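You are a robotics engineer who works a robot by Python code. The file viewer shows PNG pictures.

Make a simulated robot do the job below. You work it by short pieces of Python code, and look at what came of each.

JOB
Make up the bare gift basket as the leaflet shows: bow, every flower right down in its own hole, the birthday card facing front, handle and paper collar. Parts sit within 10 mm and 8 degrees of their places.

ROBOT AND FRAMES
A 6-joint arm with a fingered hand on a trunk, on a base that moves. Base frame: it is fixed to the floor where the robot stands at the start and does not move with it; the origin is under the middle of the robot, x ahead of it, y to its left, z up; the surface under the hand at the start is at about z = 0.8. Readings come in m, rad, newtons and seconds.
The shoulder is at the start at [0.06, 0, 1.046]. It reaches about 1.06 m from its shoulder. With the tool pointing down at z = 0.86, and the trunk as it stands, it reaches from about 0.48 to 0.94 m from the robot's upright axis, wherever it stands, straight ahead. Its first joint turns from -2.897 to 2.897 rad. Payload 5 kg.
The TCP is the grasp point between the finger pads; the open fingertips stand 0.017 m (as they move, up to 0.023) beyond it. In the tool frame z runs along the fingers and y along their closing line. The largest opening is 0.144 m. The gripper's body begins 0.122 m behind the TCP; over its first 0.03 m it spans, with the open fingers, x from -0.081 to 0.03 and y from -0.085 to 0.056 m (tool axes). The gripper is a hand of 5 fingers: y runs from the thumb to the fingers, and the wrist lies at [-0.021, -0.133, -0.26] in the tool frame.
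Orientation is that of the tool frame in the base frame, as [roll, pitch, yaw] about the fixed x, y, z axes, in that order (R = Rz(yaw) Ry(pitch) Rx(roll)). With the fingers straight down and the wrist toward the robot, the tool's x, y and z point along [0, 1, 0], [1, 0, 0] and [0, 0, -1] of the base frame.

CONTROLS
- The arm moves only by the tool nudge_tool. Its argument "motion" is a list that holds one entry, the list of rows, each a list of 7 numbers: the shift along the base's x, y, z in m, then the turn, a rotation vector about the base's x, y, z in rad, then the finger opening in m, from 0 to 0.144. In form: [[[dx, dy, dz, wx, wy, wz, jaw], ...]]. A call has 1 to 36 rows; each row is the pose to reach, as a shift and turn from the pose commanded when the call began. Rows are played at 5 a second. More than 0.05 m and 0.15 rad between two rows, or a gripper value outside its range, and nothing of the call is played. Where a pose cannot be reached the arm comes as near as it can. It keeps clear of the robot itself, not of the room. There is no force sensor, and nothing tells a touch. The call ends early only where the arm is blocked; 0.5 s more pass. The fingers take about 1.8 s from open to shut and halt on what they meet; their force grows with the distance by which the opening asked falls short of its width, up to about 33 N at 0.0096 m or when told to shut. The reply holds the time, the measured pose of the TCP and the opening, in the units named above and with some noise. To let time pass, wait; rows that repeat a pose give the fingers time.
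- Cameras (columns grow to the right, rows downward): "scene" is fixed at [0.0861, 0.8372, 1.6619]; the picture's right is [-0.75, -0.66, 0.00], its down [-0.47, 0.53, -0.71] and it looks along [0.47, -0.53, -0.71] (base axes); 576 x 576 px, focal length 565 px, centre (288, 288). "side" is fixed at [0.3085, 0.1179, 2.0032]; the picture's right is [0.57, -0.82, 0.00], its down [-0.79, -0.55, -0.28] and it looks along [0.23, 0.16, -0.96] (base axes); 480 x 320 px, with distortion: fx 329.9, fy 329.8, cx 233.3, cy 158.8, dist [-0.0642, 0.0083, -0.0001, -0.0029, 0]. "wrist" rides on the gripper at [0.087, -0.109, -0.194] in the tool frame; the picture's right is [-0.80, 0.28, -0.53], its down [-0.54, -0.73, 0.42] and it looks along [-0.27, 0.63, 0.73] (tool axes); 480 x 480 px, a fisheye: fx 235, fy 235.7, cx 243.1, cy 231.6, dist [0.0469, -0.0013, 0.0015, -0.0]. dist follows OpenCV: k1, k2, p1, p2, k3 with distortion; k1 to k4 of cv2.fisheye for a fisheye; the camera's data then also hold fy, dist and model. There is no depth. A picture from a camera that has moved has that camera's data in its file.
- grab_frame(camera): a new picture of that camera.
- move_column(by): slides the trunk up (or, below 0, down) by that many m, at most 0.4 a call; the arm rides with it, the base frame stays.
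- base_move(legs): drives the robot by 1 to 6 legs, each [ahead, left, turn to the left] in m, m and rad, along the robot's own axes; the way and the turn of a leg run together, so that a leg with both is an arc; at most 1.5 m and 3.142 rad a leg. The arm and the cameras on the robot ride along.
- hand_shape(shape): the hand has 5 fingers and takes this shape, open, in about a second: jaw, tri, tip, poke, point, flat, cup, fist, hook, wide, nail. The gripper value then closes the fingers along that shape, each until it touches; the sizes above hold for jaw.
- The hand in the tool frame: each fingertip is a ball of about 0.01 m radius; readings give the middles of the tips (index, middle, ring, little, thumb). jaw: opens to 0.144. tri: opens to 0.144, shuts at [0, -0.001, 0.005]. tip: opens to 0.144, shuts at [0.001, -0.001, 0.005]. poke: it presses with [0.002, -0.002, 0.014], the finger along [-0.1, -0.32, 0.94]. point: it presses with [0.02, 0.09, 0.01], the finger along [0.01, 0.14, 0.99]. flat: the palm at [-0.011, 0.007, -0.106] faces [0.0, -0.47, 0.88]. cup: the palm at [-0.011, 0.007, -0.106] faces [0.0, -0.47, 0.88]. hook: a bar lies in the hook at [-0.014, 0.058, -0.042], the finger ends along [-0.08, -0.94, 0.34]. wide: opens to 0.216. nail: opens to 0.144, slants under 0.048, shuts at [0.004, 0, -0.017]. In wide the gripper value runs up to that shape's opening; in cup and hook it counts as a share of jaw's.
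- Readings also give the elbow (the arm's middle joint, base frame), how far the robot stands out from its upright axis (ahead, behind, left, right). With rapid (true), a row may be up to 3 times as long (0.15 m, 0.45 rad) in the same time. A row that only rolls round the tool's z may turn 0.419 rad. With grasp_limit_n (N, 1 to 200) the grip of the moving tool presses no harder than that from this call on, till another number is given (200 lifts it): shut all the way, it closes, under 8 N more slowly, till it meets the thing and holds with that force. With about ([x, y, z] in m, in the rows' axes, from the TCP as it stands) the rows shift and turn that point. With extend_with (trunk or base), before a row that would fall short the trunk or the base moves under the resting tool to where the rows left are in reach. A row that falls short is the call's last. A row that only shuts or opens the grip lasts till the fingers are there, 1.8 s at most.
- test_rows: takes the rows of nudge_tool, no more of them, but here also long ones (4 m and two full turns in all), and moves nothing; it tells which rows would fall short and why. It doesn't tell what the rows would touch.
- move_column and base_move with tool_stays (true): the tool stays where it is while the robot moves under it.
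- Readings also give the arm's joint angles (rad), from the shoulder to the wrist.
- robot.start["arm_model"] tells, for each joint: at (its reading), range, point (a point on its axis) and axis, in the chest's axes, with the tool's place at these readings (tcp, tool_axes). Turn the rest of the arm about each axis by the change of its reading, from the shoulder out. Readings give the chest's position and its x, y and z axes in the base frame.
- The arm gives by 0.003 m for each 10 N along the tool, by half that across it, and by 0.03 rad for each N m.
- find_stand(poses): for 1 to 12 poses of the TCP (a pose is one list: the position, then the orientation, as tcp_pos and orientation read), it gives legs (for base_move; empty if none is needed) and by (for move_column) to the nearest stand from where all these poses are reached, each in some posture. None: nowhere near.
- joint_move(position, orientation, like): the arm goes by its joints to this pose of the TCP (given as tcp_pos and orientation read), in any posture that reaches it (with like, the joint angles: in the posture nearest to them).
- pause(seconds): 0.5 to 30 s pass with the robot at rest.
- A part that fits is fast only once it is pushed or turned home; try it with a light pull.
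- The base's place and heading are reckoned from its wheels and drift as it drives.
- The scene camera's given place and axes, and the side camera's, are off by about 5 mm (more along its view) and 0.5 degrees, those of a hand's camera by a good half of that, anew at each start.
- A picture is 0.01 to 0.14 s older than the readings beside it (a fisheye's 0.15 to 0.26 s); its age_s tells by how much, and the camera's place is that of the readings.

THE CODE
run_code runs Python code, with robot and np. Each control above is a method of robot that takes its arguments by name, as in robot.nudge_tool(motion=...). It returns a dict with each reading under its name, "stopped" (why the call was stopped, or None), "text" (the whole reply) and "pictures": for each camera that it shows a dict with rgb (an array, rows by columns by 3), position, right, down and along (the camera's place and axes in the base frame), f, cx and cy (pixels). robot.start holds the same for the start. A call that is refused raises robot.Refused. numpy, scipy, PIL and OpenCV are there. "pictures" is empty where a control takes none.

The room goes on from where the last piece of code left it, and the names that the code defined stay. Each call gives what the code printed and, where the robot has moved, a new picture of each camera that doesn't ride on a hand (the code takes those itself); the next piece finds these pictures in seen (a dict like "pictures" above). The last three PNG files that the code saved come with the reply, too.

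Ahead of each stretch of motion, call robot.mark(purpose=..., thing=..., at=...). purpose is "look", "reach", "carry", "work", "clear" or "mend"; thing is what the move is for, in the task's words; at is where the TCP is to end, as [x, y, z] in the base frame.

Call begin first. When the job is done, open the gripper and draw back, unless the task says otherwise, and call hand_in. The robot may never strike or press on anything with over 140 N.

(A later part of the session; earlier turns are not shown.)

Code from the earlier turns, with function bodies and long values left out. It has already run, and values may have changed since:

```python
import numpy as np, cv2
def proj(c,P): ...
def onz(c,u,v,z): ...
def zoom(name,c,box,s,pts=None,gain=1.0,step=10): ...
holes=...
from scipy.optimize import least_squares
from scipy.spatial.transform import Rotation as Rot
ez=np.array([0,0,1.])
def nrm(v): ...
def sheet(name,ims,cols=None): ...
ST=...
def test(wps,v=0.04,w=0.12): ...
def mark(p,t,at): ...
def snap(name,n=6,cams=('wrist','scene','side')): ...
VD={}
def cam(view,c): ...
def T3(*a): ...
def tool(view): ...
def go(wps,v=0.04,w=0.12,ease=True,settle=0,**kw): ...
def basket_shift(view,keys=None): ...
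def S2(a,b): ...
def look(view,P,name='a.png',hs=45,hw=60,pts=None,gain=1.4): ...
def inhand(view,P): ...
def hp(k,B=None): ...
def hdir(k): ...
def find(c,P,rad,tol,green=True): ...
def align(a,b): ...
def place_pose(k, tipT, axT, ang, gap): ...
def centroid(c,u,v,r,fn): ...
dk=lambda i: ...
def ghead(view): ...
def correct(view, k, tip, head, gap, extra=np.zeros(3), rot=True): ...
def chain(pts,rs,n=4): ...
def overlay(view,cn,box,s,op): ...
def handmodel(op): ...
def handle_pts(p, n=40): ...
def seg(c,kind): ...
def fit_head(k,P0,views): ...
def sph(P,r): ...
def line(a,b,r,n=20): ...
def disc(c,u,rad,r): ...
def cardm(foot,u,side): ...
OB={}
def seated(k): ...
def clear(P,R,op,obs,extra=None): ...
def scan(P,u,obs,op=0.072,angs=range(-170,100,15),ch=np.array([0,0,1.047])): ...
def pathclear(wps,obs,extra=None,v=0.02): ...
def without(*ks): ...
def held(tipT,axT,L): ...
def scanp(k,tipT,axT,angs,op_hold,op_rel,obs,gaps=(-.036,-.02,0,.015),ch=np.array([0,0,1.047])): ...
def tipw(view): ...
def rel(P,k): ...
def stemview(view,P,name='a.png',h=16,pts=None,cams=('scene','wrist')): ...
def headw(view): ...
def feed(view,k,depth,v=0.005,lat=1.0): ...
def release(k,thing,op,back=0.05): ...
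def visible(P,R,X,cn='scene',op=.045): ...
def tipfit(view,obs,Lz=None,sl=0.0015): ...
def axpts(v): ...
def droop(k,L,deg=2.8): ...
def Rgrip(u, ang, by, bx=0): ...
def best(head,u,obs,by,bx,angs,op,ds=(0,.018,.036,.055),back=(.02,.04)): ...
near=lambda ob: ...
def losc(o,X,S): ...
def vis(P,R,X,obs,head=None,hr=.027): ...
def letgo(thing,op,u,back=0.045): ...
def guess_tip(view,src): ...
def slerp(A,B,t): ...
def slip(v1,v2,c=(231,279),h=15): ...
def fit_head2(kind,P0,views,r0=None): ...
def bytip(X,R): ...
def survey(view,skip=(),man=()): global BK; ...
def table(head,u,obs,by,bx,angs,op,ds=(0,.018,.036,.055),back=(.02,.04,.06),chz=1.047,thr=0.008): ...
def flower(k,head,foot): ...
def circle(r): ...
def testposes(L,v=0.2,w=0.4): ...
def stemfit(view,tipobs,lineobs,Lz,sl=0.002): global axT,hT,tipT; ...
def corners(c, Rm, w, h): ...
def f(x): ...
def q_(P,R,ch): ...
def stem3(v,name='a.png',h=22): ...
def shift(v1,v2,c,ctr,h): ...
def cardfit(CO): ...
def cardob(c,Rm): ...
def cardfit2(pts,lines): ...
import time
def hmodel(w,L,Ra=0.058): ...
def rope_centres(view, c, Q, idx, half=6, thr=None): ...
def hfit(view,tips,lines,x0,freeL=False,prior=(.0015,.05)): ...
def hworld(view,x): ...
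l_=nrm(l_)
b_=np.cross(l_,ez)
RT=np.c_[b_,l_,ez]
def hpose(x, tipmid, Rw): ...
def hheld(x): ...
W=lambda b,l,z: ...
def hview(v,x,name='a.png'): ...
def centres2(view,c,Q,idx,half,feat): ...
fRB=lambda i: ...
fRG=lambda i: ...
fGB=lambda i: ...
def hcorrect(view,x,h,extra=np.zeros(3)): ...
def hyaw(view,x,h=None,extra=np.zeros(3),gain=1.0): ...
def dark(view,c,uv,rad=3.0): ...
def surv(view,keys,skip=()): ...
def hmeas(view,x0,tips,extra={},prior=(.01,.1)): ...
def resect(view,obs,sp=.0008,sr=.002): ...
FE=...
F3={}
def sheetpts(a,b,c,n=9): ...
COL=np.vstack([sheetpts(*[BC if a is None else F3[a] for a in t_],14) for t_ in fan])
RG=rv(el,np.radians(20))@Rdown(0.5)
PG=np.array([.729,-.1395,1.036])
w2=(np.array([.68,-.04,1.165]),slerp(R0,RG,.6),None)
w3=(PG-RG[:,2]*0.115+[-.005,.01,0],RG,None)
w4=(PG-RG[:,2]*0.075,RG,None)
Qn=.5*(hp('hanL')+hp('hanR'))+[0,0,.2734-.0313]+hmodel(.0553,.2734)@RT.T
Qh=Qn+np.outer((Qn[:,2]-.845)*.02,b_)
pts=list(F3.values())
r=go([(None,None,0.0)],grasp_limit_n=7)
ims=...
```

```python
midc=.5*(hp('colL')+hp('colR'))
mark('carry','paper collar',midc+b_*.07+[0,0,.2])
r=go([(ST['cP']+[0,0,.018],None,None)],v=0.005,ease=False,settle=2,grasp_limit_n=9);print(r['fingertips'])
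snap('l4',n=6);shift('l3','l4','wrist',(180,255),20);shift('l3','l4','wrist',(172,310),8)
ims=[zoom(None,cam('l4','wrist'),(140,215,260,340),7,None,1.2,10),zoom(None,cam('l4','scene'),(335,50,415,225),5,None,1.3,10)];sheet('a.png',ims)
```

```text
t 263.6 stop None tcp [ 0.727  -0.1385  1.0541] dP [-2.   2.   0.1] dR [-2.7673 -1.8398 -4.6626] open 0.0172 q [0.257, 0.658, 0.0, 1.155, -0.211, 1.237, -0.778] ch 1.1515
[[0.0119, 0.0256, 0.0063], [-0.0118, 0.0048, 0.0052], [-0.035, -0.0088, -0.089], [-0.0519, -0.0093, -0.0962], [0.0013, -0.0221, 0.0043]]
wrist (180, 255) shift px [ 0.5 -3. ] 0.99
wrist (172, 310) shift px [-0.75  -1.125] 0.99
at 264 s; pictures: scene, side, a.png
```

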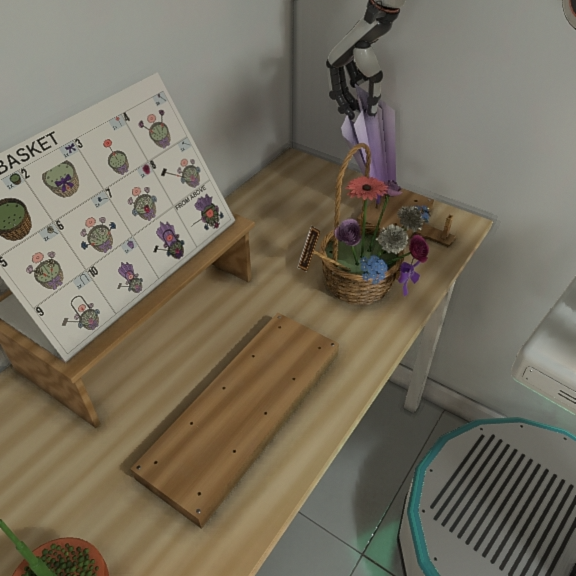

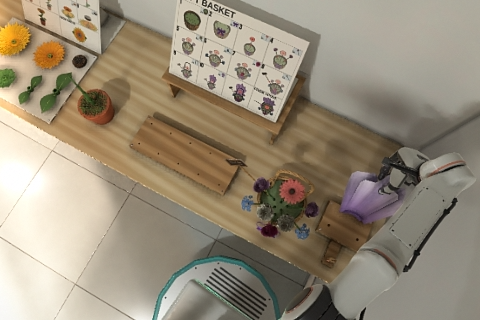

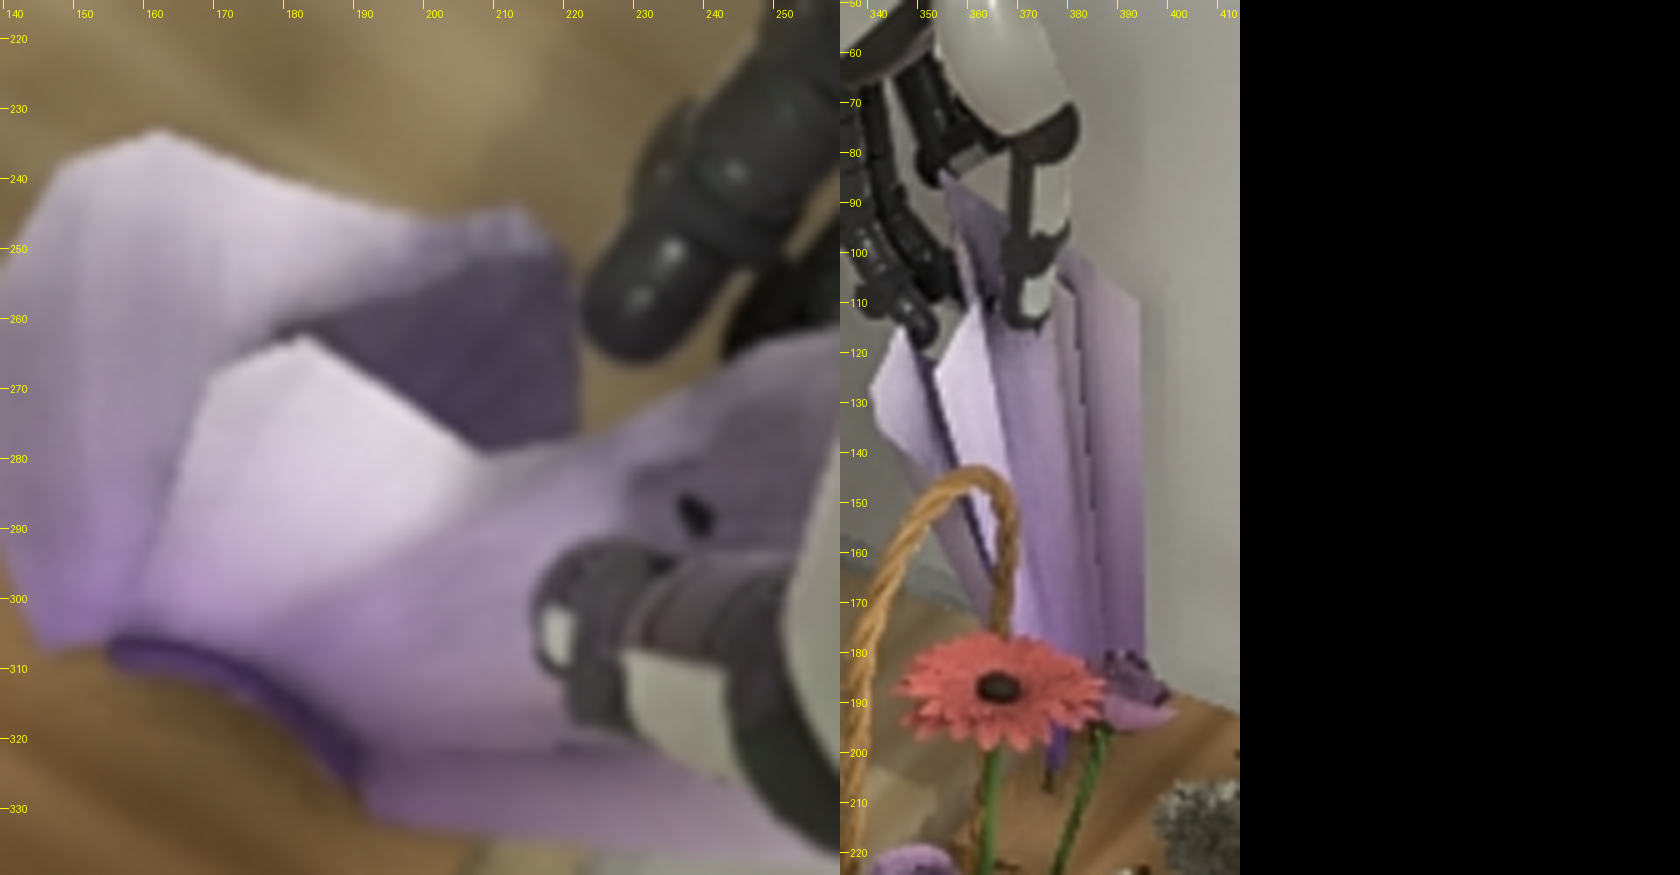

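```python
time.sleep(2)
snap('l5',n=6);shift('l4','l5','wrist',(180,255),20);shift('l4','l5','wrist',(172,310),8);shift('l4','l5','wrist',(230,258),8);shift('l4','l5','wrist',(225,300),10)
ims=[zoom(None,cam('l5','wrist'),(190,225,280,315),10,None,1.5,10),zoom(None,cam('l5','scene'),(330,80,390,140),15,None,1.5,5)];sheet('a.png',ims)
ims=[zoom(None,cam('l5','side'),(330,150,415,235),11,None,1.2,10),zoom(None,cam('l5','scene'),(360,175,410,225),18,None,1.5,5)];sheet('b.png',ims)
print(T3(('l1','wrist',198,268),('l2','wrist',226,250)),T3(('l1','wrist',192,262.5),('l2','wrist',218,239.5),('h1','wrist',253,167)))
```

```text
wrist (180, 255) shift px [0. 0.] 1.0
wrist (172, 310) shift px [0. 0.] 1.0
wrist (230, 258) shift px [0. 0.] 1.0
wrist (225, 300) shift px [0. 0.] 1.0
(array([ 0.7555, -0.1168,  1.0057]), [0.002, 0.002]) (array([ 0.7524, -0.1001,  1.0298]), [0.0009, 0.0015, 0.001])
at 264 s; pictures: a.png, b.png
```

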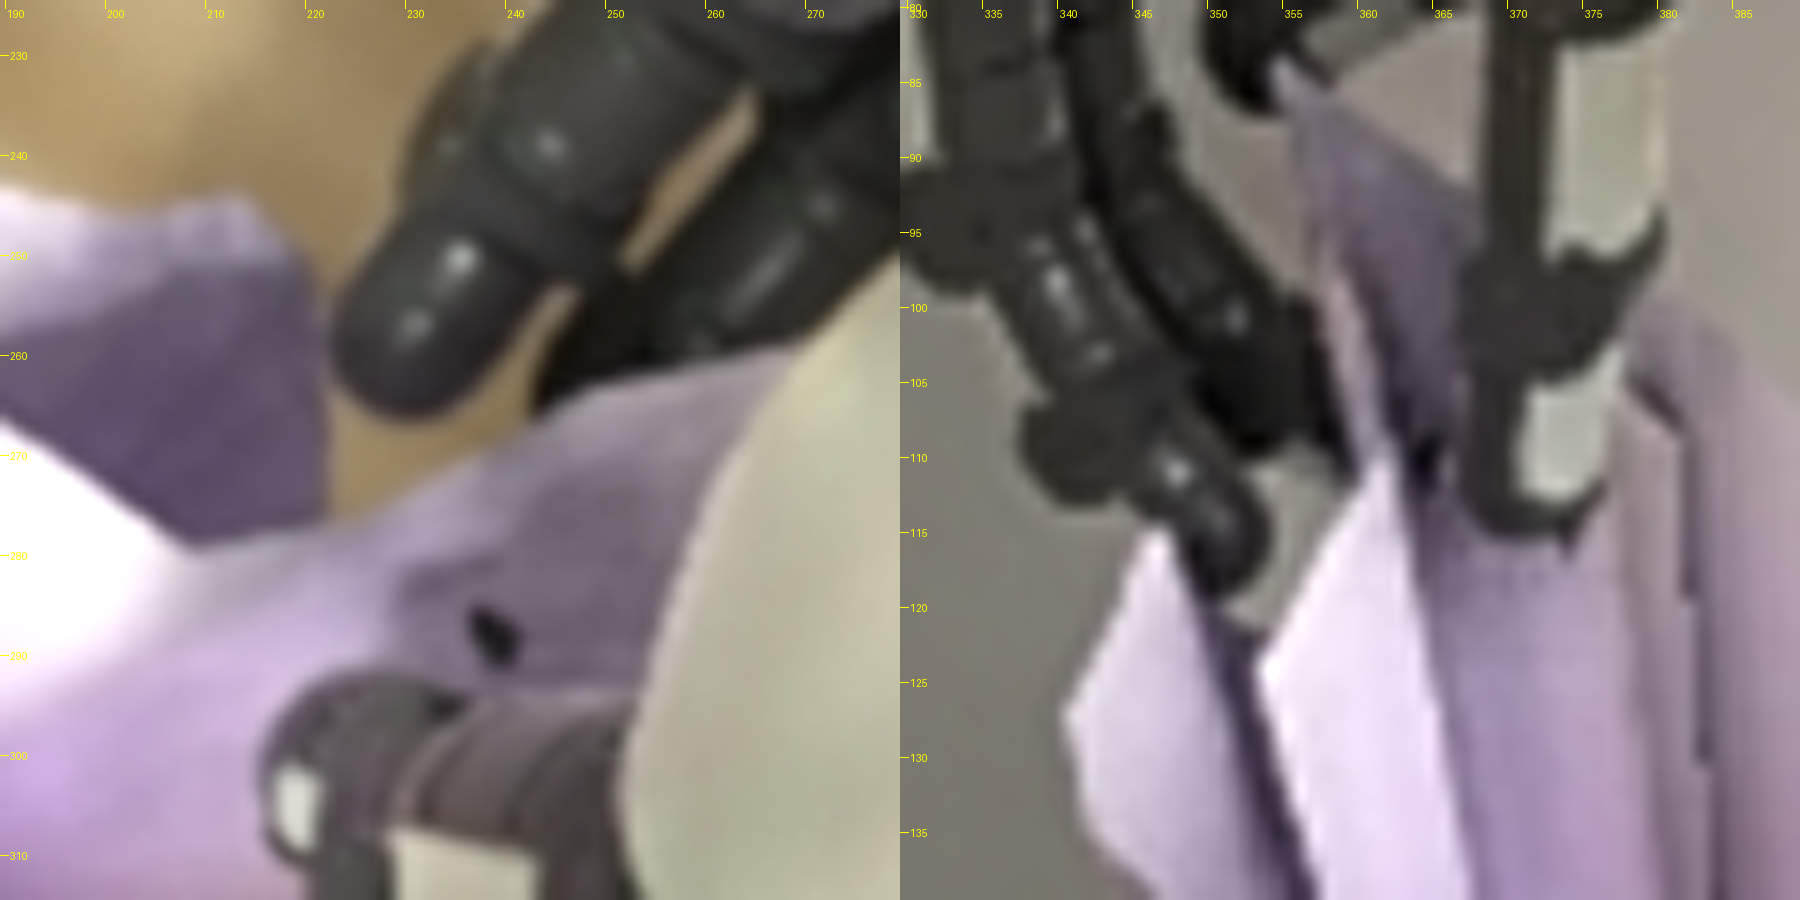

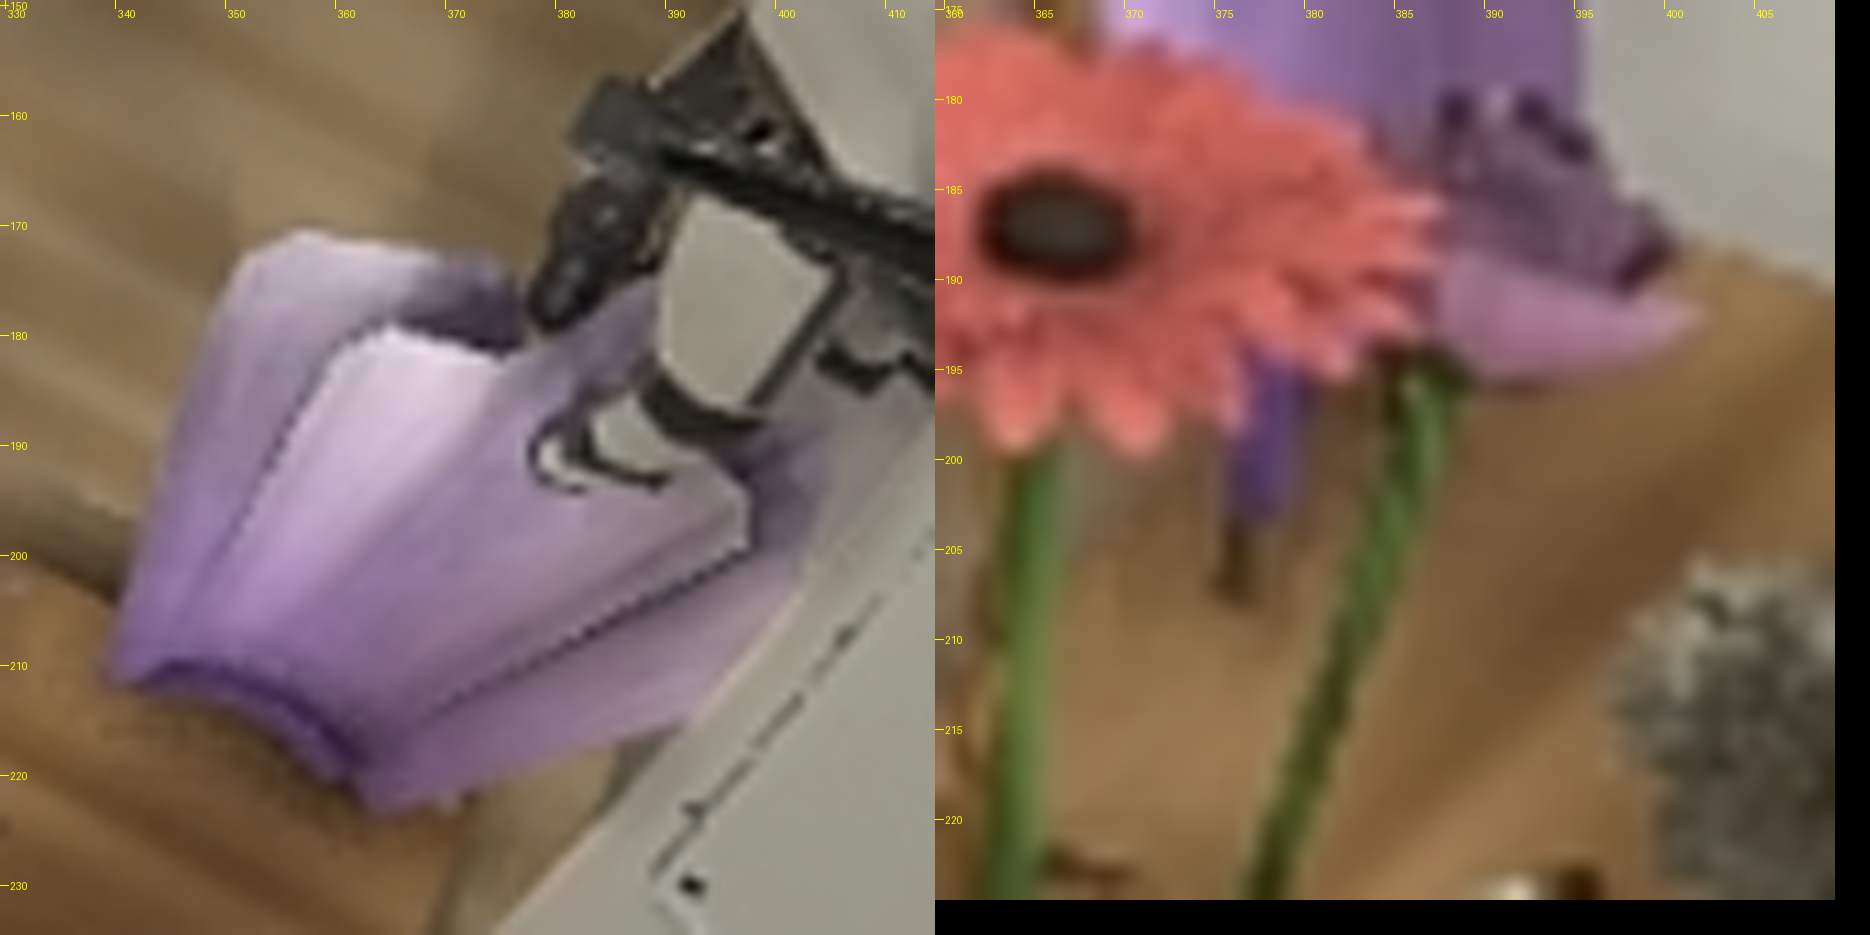

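```python
r=go([(None,None,0.0)],settle=3,grasp_limit_n=15);print(r['fingertips'])
snap('l6',n=6);shift('l5','l6','wrist',(180,255),20);shift('l5','l6','wrist',(172,310),8)
ims=[zoom(None,cam('l6','wrist'),(140,215,280,340),6,None,1.3,10),zoom(None,cam('l6','scene'),(330,70,410,220),6,None,1.5,10)];sheet('a.png',ims)
```

```text
t 264.6 stop None tcp [ 0.727  -0.1386  1.0542] dP [-2.   1.9  0.2] dR [-2.7673 -1.8398 -4.6626] open 0.0145 q [0.255, 0.658, 0.0, 1.155, -0.213, 1.237, -0.777] ch 1.1515
[[0.0119, 0.0256, 0.0063], [-0.0124, 0.0038, 0.0053], [-0.0357, -0.0061, -0.0932], [-0.053, -0.0075, -0.1002], [0.0013, -0.0221, 0.0043]]
wrist (180, 255) shift px [-0.375  0.125] 1.0
wrist (172, 310) shift px [0. 0.] 1.0
at 265 s; pictures: scene, side, a.png
```

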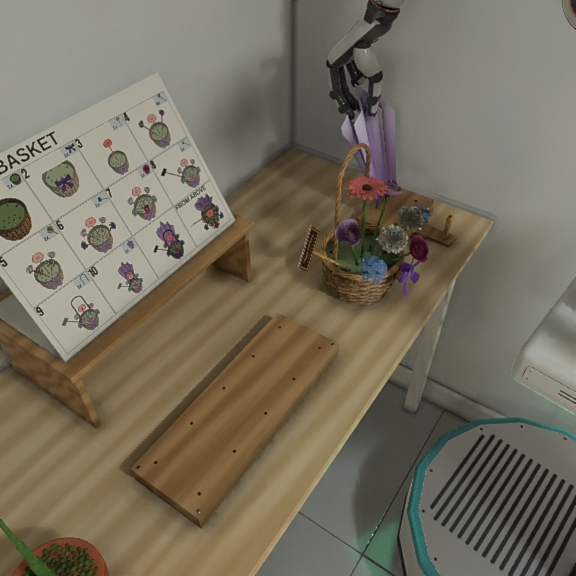

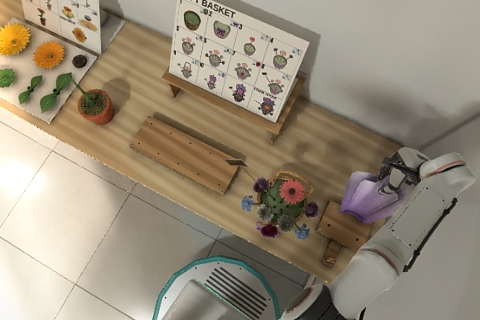

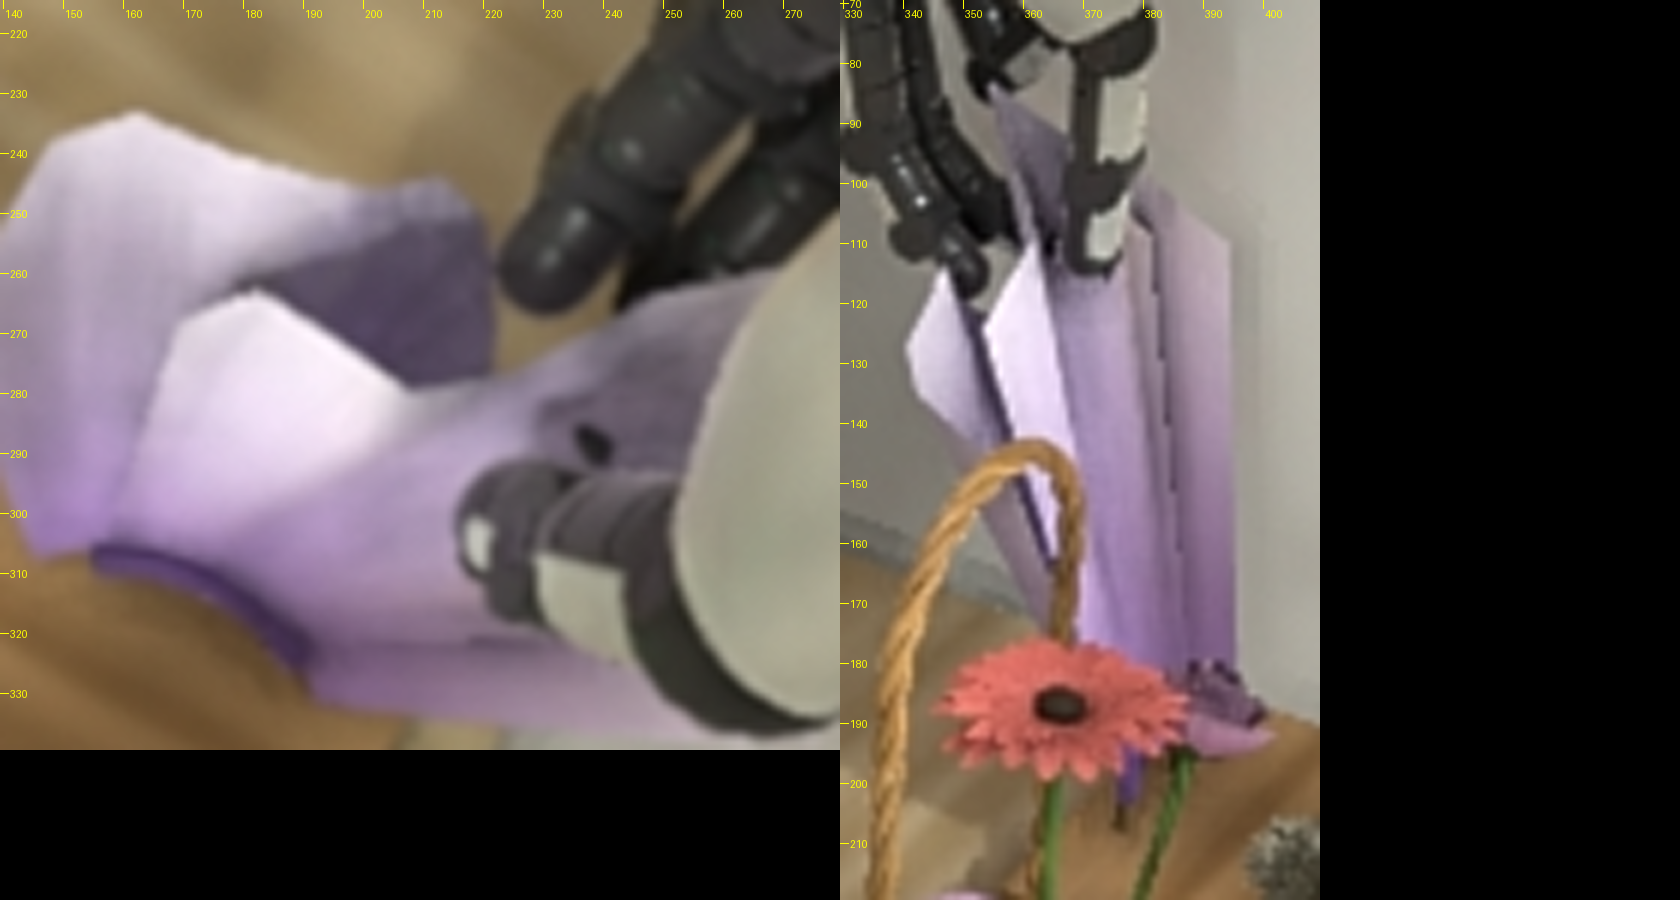

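```python
r=go([(ST['cP']+[0,0,.03],None,None)],v=0.006,ease=False,settle=3);print(r['fingertips'])
snap('l7',n=8);shift('l6','l7','wrist',(180,255),20);shift('l6','l7','wrist',(172,310),8)
ims=[zoom(None,cam('l7','wrist'),(130,215,280,350),6,None,1.3,10),zoom(None,cam('l7','scene'),(330,60,410,220),6,None,1.5,10)];sheet('a.png',ims)
```

```text
t 266.6 stop None tcp [ 0.7279 -0.14    1.0832] dP [-1.1  0.5 -0.8] dR [ 0.2075 -1.4462 -3.6648] open 0.0125 q [0.257, 0.651, 0.0, 1.096, -0.246, 1.325, -0.799] ch 1.1515
[[0.0126, 0.0183, 0.0046], [-0.0117, 0.0053, 0.0059], [-0.0357, -0.0061, -0.0932], [-0.053, -0.0075, -0.1002], [0.0025, -0.0203, 0.0046]]
wrist (180, 255) shift px [ 5. -5.] 0.02
wrist (172, 310) shift px [-5.  5.] 0.89
at 267 s; pictures: scene, side, a.png
```

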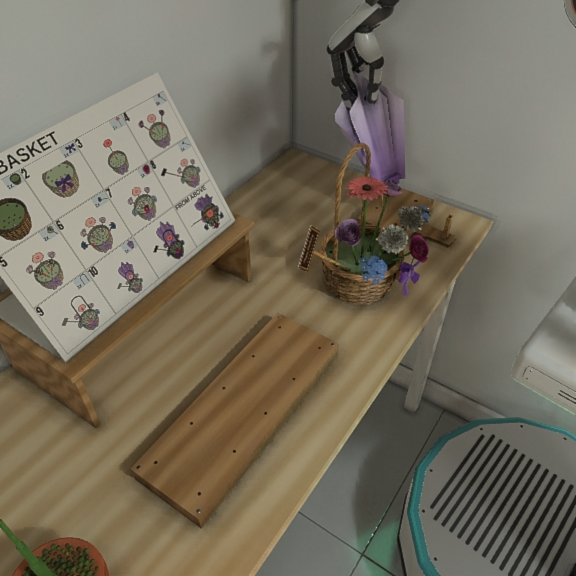

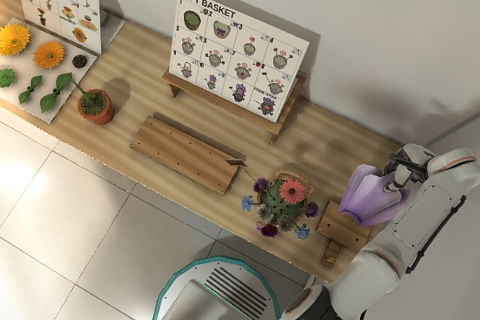

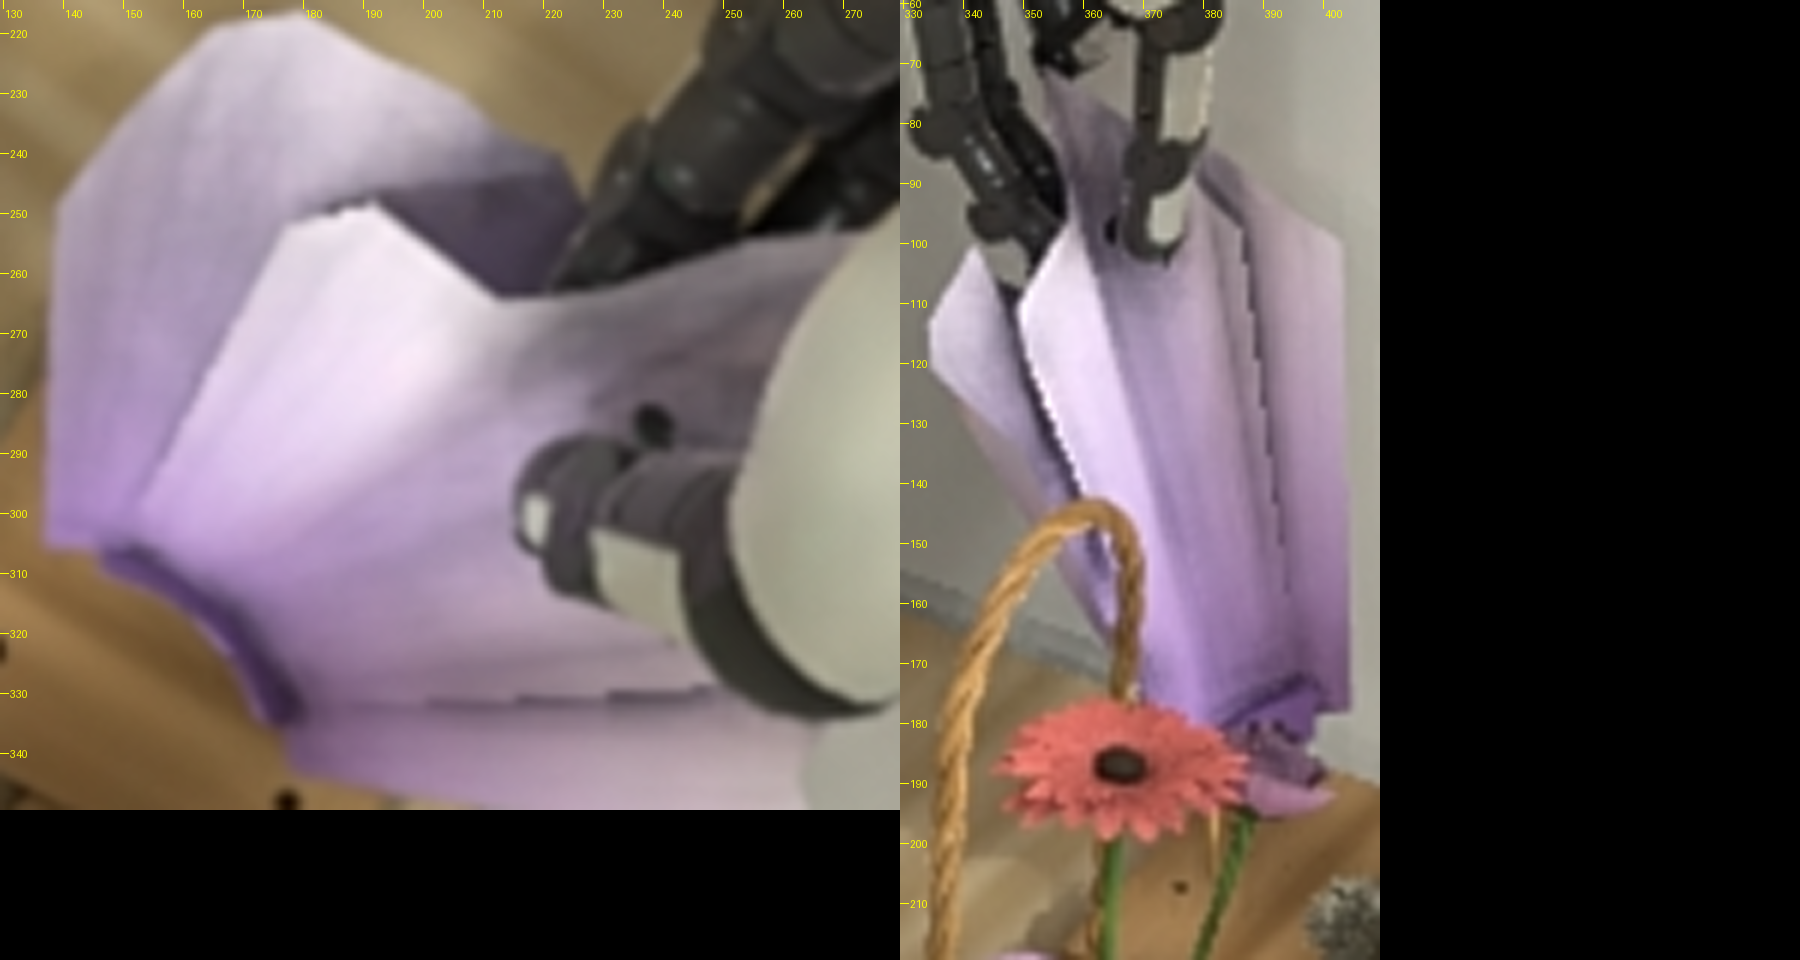

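```python
r=go([(ST['cP']+[0,0,.08],None,None)],v=0.012,settle=3);print(r['fingertips'])
snap('l8',n=10);shift('l7','l8','wrist',(185,255),20);shift('l7','l8','wrist',(168,318),8)
ims=[zoom(None,cam('l8','wrist'),(120,205,280,365),6,None,1.3,10),zoom(None,cam('l8','scene'),(325,20,425,200),5,None,1.5,10)];sheet('a.png',ims)
ims=[zoom(None,cam('l8','side'),(335,150,425,245),10,None,1.3,10),zoom(None,cam('l8','scene'),(372,130,422,185),18,None,1.4,5)];sheet('b.png',ims)
```

```text
t 268.8 stop None tcp [ 0.7279 -0.1394  1.1643] dP [-1.1  1.1  0.3] dR [ 0.2075 -1.4462 -3.6648] open 0.013 q [0.257, 0.656, 0.0, 0.892, -0.347, 1.573, -0.866] ch 1.1515
[[0.0126, 0.0183, 0.0046], [-0.0117, 0.0053, 0.0059], [-0.0357, -0.0061, -0.0932], [-0.053, -0.0075, -0.1002], [0.0012, -0.0192, 0.0028]]
wrist (185, 255) shift px [-3.375  3.25 ] 0.94
wrist (168, 318) shift px [ 0.125 -0.375] 0.98
at 269 s; pictures: scene, side, a.png, b.png
```

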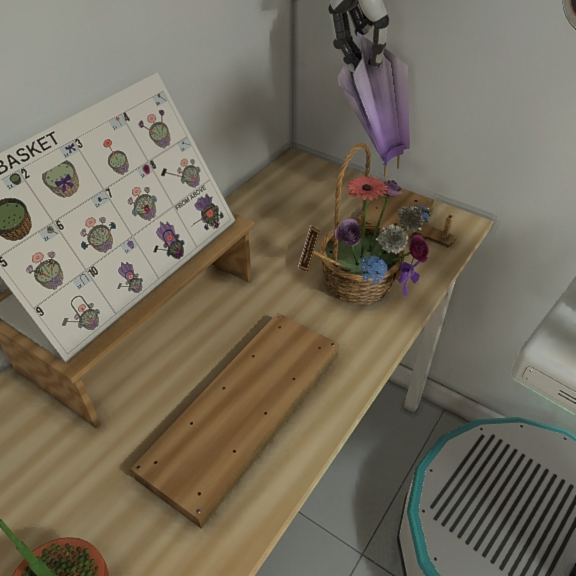

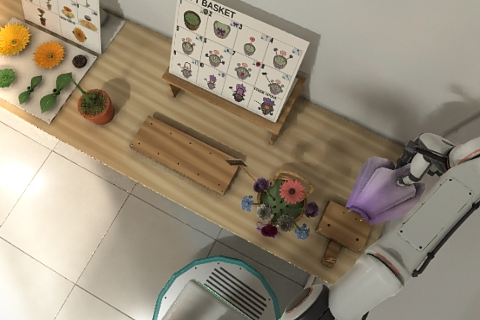

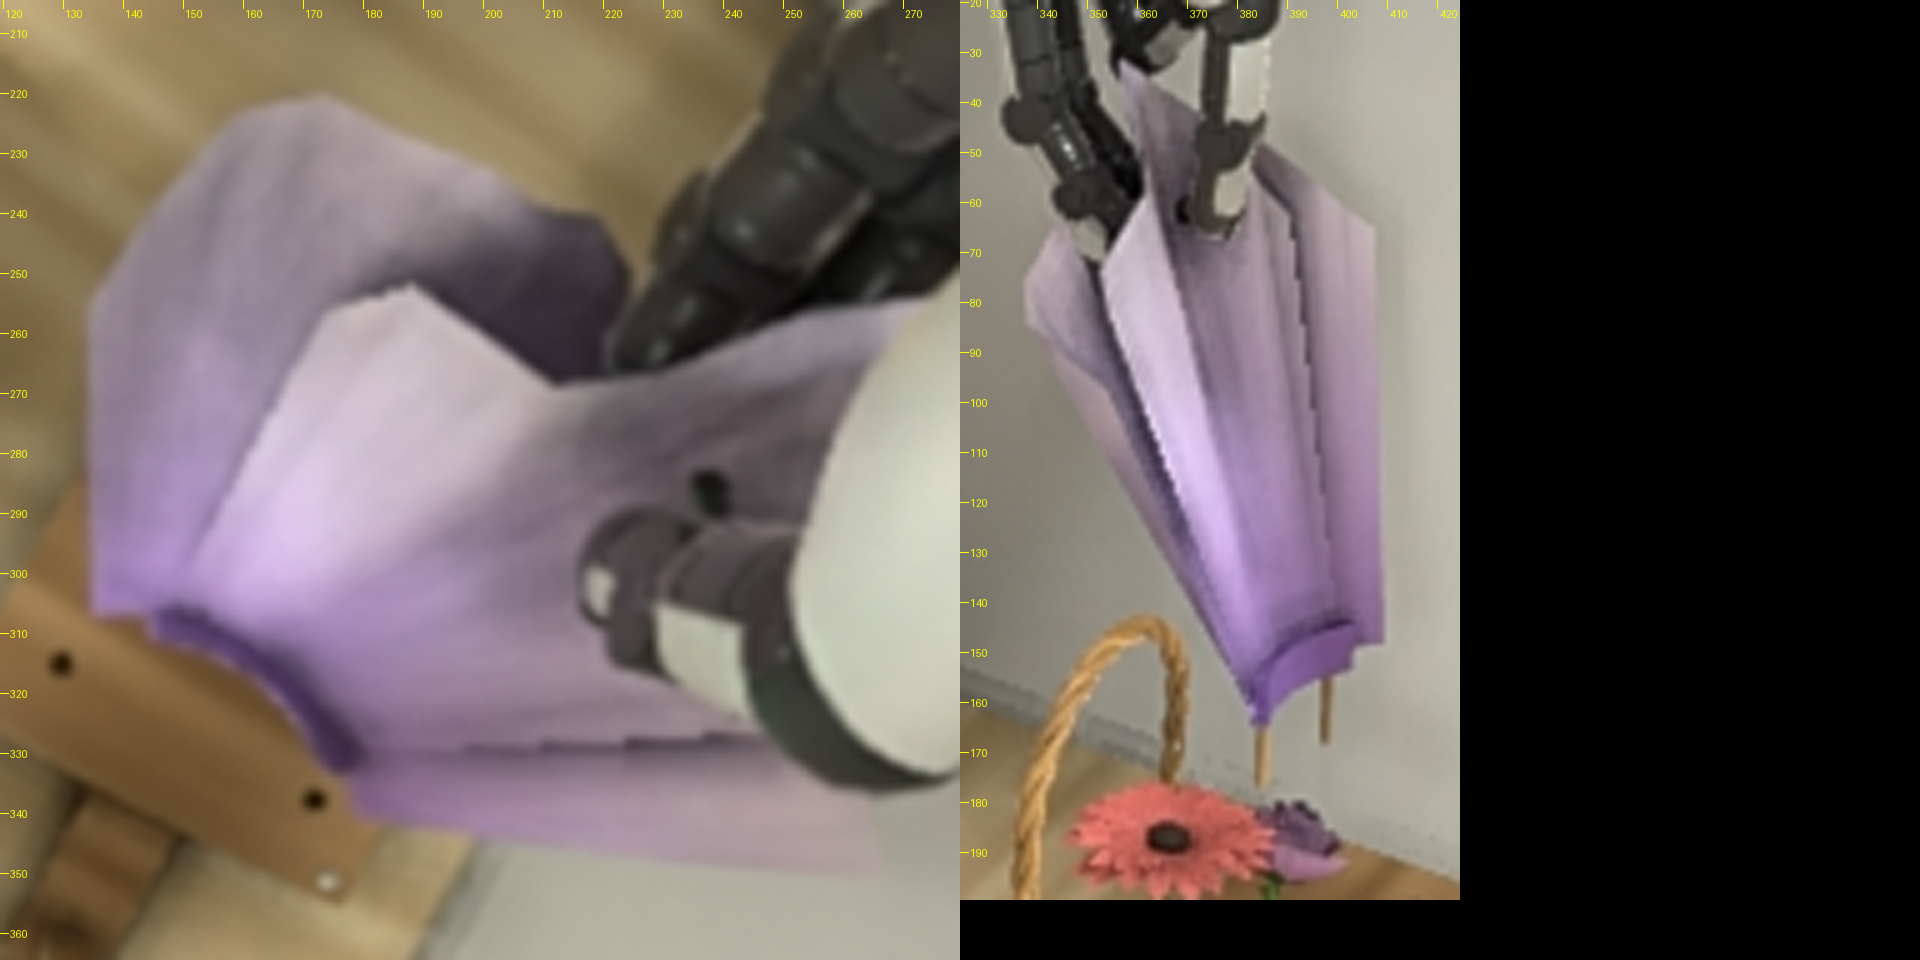

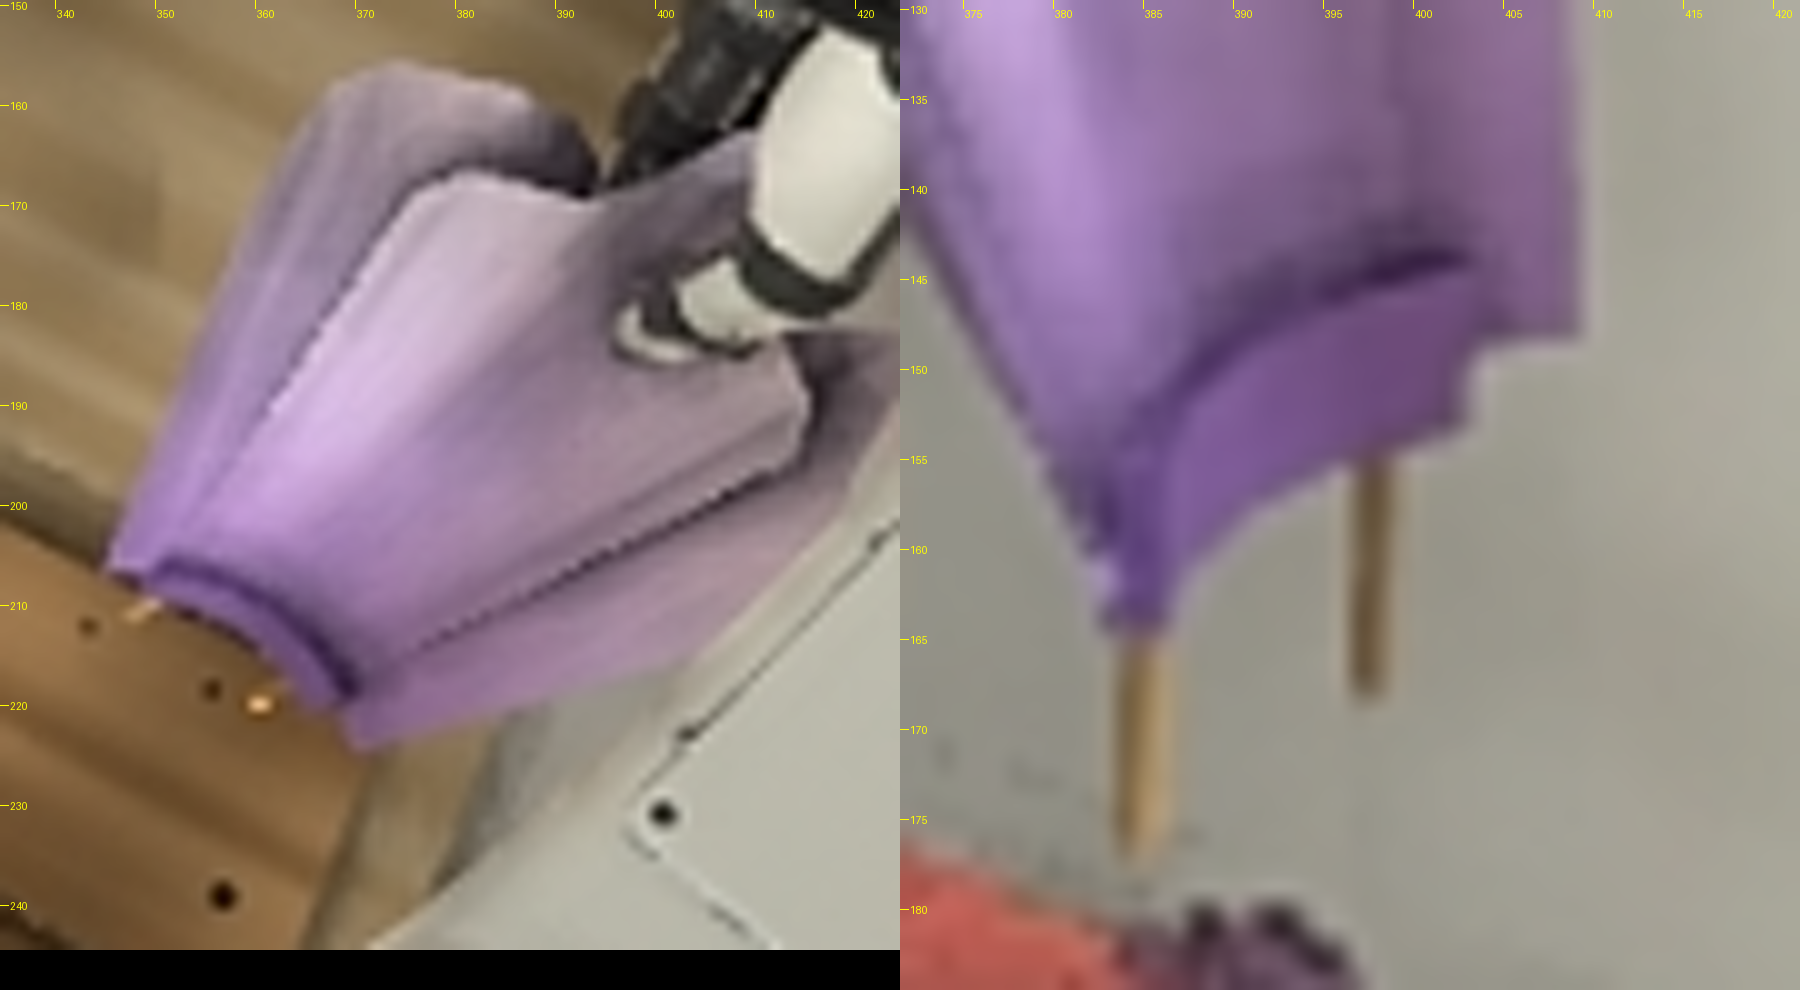

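```python
O0={a:list(o) for a,o in FE.items() if a in('T','NL','L1','R0','LT','LS','RC','BL','BR')}
O0['L0']=[('h1','wrist',222,182),('h4','wrist',215.7,183.7),('l1','wrist',156.3,282),('l2','wrist',174.3,263.7)]
O0['T']+=[('l1','wrist',233.5,276.5)];O0['NL']+=[('l1','wrist',186,291.5),('l2','wrist',214.5,274.3)];O0['L1']+=[('l1','wrist',166.5,277.2),('l2','wrist',187.7,257.5)]
O0['LS']+=[('l1','wrist',151.3,254),('l2','wrist',168.7,227.3),('0','scene',337.5,132.3)];O0['BL']+=[('l2','wrist',146.3,306.3)];O0['BR']+=[('l1','wrist',179.3,334.3),('l2','wrist',192.7,331.7),('0','scene',395,189.5)]
O8={'LS':[('wrist',173.3,220.3),('scene',337.5,76),('side',374.5,155.5)],'L1':[('wrist',187.7,252),('side',381.5,166.7)],'L0':[('wrist',174,256.3),('side',376,169)],'NL':[('wrist',212,269),('side',393.5,170)],'BL':[('wrist',134.5,307),('side',344.7,206.5)],'BR':[('wrist',178,340.7),('scene',409.2,148.2),('side',370.3,224.6)],'RC':[('wrist',266.5,351),('scene',407.7,65)],'T':[('scene',356.3,31)],'R0':[('scene',390.5,62.5),('side',414.3,194.7)],'LT':[('side',386.5,158.5),('wrist',201.5,232.7)]}
PEG8=[('scene',0,0,(384.75,176.7)),('scene',1,0,(397.35,167.8)),('side',0,0,(347.6,211.3)),('side',1,0,(360,220.1))]
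PEGL8=[('scene',0,(385.05,166)),('scene',1,(397.8,156)),('side',0,(349.8,209.5))]
sL,e=T3(('l8','side',343.4,212.2),('l7','scene',376.1,207.3));print(sL,e);sR=onz(cam('l8','side'),355.7,218.5,sL[2]) if True else None;print(sR,np.linalg.norm(sR-sL),np.linalg.norm(hp('colL')-hp('colR')))
names=list(O0);HW_=.5*np.linalg.norm(hp('colL')-hp('colR'))
sm=.5*(sL+sR);ls=nrm(sL-sR);RS0=np.c_[np.cross(ls,ez),ls,ez]
def P6(x,R_): return x[:3],Rot.from_rotvec(x[3:6]).as_matrix()@R_
def pegp(o,Rm,i,h=0): return o+Rm@[0,HW_*(1-2*i),h]
def lined(C,A,B,q):
    a,b=proj(C,A),proj(C,B);t=nrm(b-a);d=np.array(q)-a;return t[0]*d[1]-t[1]*d[0]
def f(x):
    o0,R0_=P6(x[:6],RS0);o8,R8_=P6(x[6:12],RS0);X=x[18:].reshape(-1,3);r_=[x[12:18]/np.array([.001]*3+[.002]*3)]
    VD['l8']=x[12:18]
    for a,Xa in zip(names,X):
        for v,c,uu,vv in O0[a]: r_.append((proj(cam(v,c),o0+R0_@Xa)-[uu,vv])/(.8 if c=='wrist' else .5))
        for c,uu,vv in O8.get(a,[]): r_.append((proj(cam('l8',c),o8+R8_@Xa)-[uu,vv])/.5)
    for c,i,h,q in PEG8: r_.append((proj(cam('l8',c),pegp(o8,R8_,i))-q)/.25)
    for c,i,q in PEGL8: r_.append([lined(cam('l8',c),pegp(o8,R8_,i),pegp(o8,R8_,i,.03),q)/.2])
    m=RS0.T@(o0+R0_@[0,0,.03]-sm);w=RS0.T@x[3:6];r_.append([(m[0]-.0007)/.001,m[1]/.001,w[0]/.008,(w[1]-.04)/.02,w[2]/.02])
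    return np.concatenate(r_)
o0g=sm-[0,0,.03];X0=np.array([RS0.T@((F3[a] if a in F3 else F3['L1'])-o0g) for a in names])
s=least_squares(f,np.r_[o0g,0,0,0,o0g+[-.01,0,.125],0,.05,-.3,np.zeros(6),X0.ravel()],x_scale=.001,loss='soft_l1')
f(s.x);CM=dict(zip(names,s.x[18:].reshape(-1,3)));o8,R8_=P6(s.x[6:12],RS0);o0,R0_=P6(s.x[:6],RS0)
print('rms',np.sqrt((s.fun**2).mean()),'last',s.fun[-16:].round(1));print('stand',o0-sm,np.degrees(RS0.T@s.x[3:6]));print('l8',o8,np.degrees(Rot.from_matrix(RT.T@R8_).as_euler('xyz')),'VD',VD['l8']*1000)
for a in names: print(a,CM[a])
```

```text
[ 0.6514 -0.1249  0.8334] [0.0002, 0.0002]
[ 0.6567 -0.1727  0.8334] 0.04810194136164153 0.04812638362322543
rms 0.7222012766476767 last [ 0.3  0.1  0.7  0.2 -0.2 -1.4  0.3 -1.4  0.3 -0.5 -0.4  0.4  0.3 -0.   0.1  0.7]
stand [-0.0002  0.0003 -0.0292] [-0.0199  2.4189  0.8088]
l8 [ 0.6322 -0.1374  0.9342] [-0.6354  6.9761 -8.3454] VD [ 1.5276 -0.9034  0.1872  1.4735  1.2812  0.0086]
T [ 0.0938 -0.0006  0.291 ]
NL [0.0568 0.0293 0.2542]
L1 [0.061  0.054  0.2302]
R0 [ 0.0522 -0.0611  0.2172]
LT [0.0774 0.0574 0.2513]
LS [0.0749 0.0852 0.2331]
RC [ 0.036  -0.101   0.2016]
BL [-0.0149  0.0479  0.0481]
BR [-0.0151 -0.0451  0.0449]
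L0 [0.0505 0.0612 0.2201]
at 269 s; pictures: none, as the robot has not moved
```

```python
p8_,Rt8=tool('l8');cT=Rt8.T@(o8-p8_);cRT=Rt8.T@R8_
OB.pop('collar',None);COLm=np.c_[(COL[:,:3]-o0)@R0_,COL[:,3]]
COLm=np.vstack([COLm,line(np.array([0,HW_,0]),np.array([0,HW_,.03]),.0025),line(np.array([0,-HW_,0]),np.array([0,-HW_,.03]),.0025)])
def cheld(cT,cRT): return np.c_[cT+COLm[:,:3]@cRT.T,COLm[:,3]]
def cpose(X,Rw,cT,cRT): R=Rw@cRT.T;return np.array(X)-R@cT,R,None
lc=hp('colL')-hp('colR');lc[2]=0;lc=nrm(lc);print(np.degrees(np.arctan2(lc[1],lc[0])),np.degrees(np.arctan2(l_[1],l_[0])));midc=.5*(hp('colL')+hp('colR'));RTc=np.c_[np.cross(lc,ez),lc,ez]
WC=lambda b,l,z:midc+b_*(b-.06)+l_*l+[0,0,z-midc[2]]
wps=[cpose(WC(.079,-.15,.93),RTc,cT,cRT),cpose(WC(.079,-.02,.925),RTc,cT,cRT),cpose(WC(.063,0,.912),RTc,cT,cRT),cpose(WC(.0605,0,.894),RTc,cT,cRT)]
for a in('handle','rim','gerb','purL','purR','card'): pathclear(wps,{a:OB[a]},cheld(cT,cRT)[::2],v=.012)
t=test(wps,v=0.016,w=0.035);print(wps[-1])
```

```text
96.11642027848589 96.1325806905902
min clearance 0.0048 handle at 22 / 23 [0.6764 0.093  1.1334]
min clearance 0.008 rim at 22 / 23 [0.6764 0.093  1.1334]
min clearance 0.0317 gerb at 15 / 23 [0.7006 0.0415 1.1657]
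min clearance 0.0459 purL at 22 / 23 [0.6764 0.093  1.1334]
min clearance 0.0423 purR at 8 / 23 [ 0.7092 -0.0388  1.1688]
min clearance 0.0588 card at 22 / 23 [0.6764 0.093  1.1334]
18 every row is in reach
fingertips at the last pose, as now bent (base frame): [[0.688, 0.11, 1.126], [0.682, 0.083, 1.127], [0.699, 0.064, 1.226], [0.703, 0.047, 1.233], [0.655, 0.089, 1.135]]
(array([0.6764, 0.093 , 1.1334]), array([[-0.2736,  0.9378, -0.2135],
       [ 0.9618,  0.2651, -0.0684],
       [-0.0076, -0.224 , -0.9746]]), None)
at 269 s; pictures: scene, side
```

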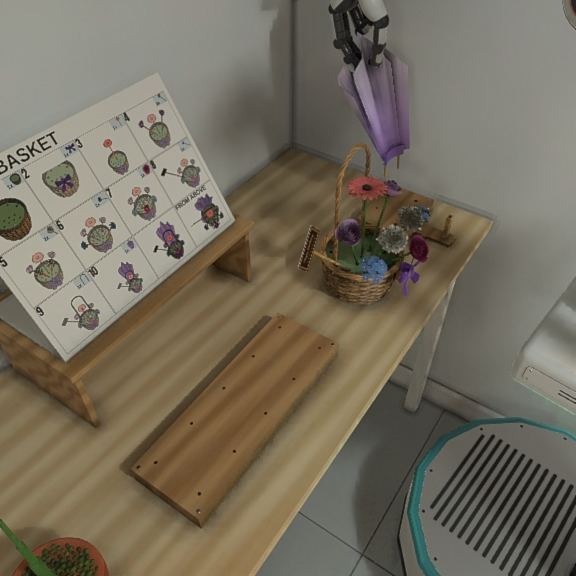

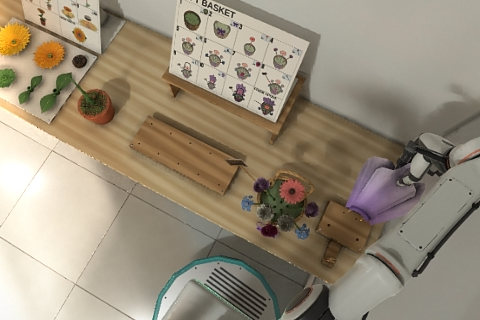

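```python
wps=[cpose(WC(.079,-.15,.93),RTc,cT,cRT),cpose(WC(.08,-.03,.922),RTc,cT,cRT),cpose(WC(.076,0,.914),RTc,cT,cRT)]
r=go(wps,v=0.016,w=0.035,settle=3);print(r['fingertips'])
snap('l9',n=10);shift('l8','l9','wrist',(185,255),20);shift('l8','l9','wrist',(168,318),8)
def cworld(v,cT,cRT): p,R=tool(v);return p+R@cT,R@cRT
def cview(v,cT,cRT):
    o,Rm=cworld(v,cT,cRT);pts=[o+Rm@X_ for X_ in CM.values()]+[pegp(o,Rm,i,h) for i in(0,1) for h in(0,.015,.03)];hs=[hp(a) for a in holes]
    ims=[zoom(None,cam(v,'wrist'),(110,210,230,370),6,pts+hs,1.4,10),zoom(None,cam(v,'scene'),(280,70,390,280),5,pts,1.4,10)];sheet('a.png',ims)
    ims=[zoom(None,cam(v,'scene'),(315,205,360,265),16,pts+hs,1.5,5),zoom(None,cam(v,'side'),(255,130,325,210),12,pts+hs,1.4,5)];sheet('b.png',ims)
    for i,a in enumerate(('colL','colR')): print(a,((pegp(o,Rm,i)-hp(a))@RTc*1000).round(1),'tip px',*[proj(cam(v,c),pegp(o,Rm,i)).round(1) for c in('wrist','side','scene')],'hole px',*[proj(cam(v,c),hp(a)).round(1) for c in('wrist','side','scene')])
    print('tilt',np.degrees(Rot.from_matrix(RTc.T@Rm).as_euler('xyz')).round(1))
cview('l9',cT,cRT)
```

```text
t 273.4 stop None tcp [0.6904 0.0947 1.1531] dP [-1.4404  0.0185 -0.2759] dR [ 3.016   2.5583 -3.9977] open 0.0132 q [-0.098, 0.351, 0.0, 1.389, -0.236, 1.161, -0.527] ch 1.1505
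[[0.0126, 0.0183, 0.0046], [-0.0117, 0.0053, 0.0059], [-0.0357, -0.0061, -0.0932], [-0.053, -0.0075, -0.1002], [0.001, -0.021, 0.0038]]
wrist (185, 255) shift px [0.25 1.75] 0.94
wrist (168, 318) shift px [ 5. -3.] 0.87
colL [13.9  0.4 37.8] tip px [148.6 307.4] [285.4 177.2] [325.8 234.9] hole px [142.8 311.9] [282.1 183.1] [330.7 251.3]
colR [13.9  0.4 37.6] tip px [168.8 323.2] [298.2 183.8] [338.2 222.9] hole px [161.6 326.6] [294.5 189.6] [342.8 239.1]
tilt [0.2 0.1 0. ]
at 273 s; pictures: scene, side, a.png, b.png
```

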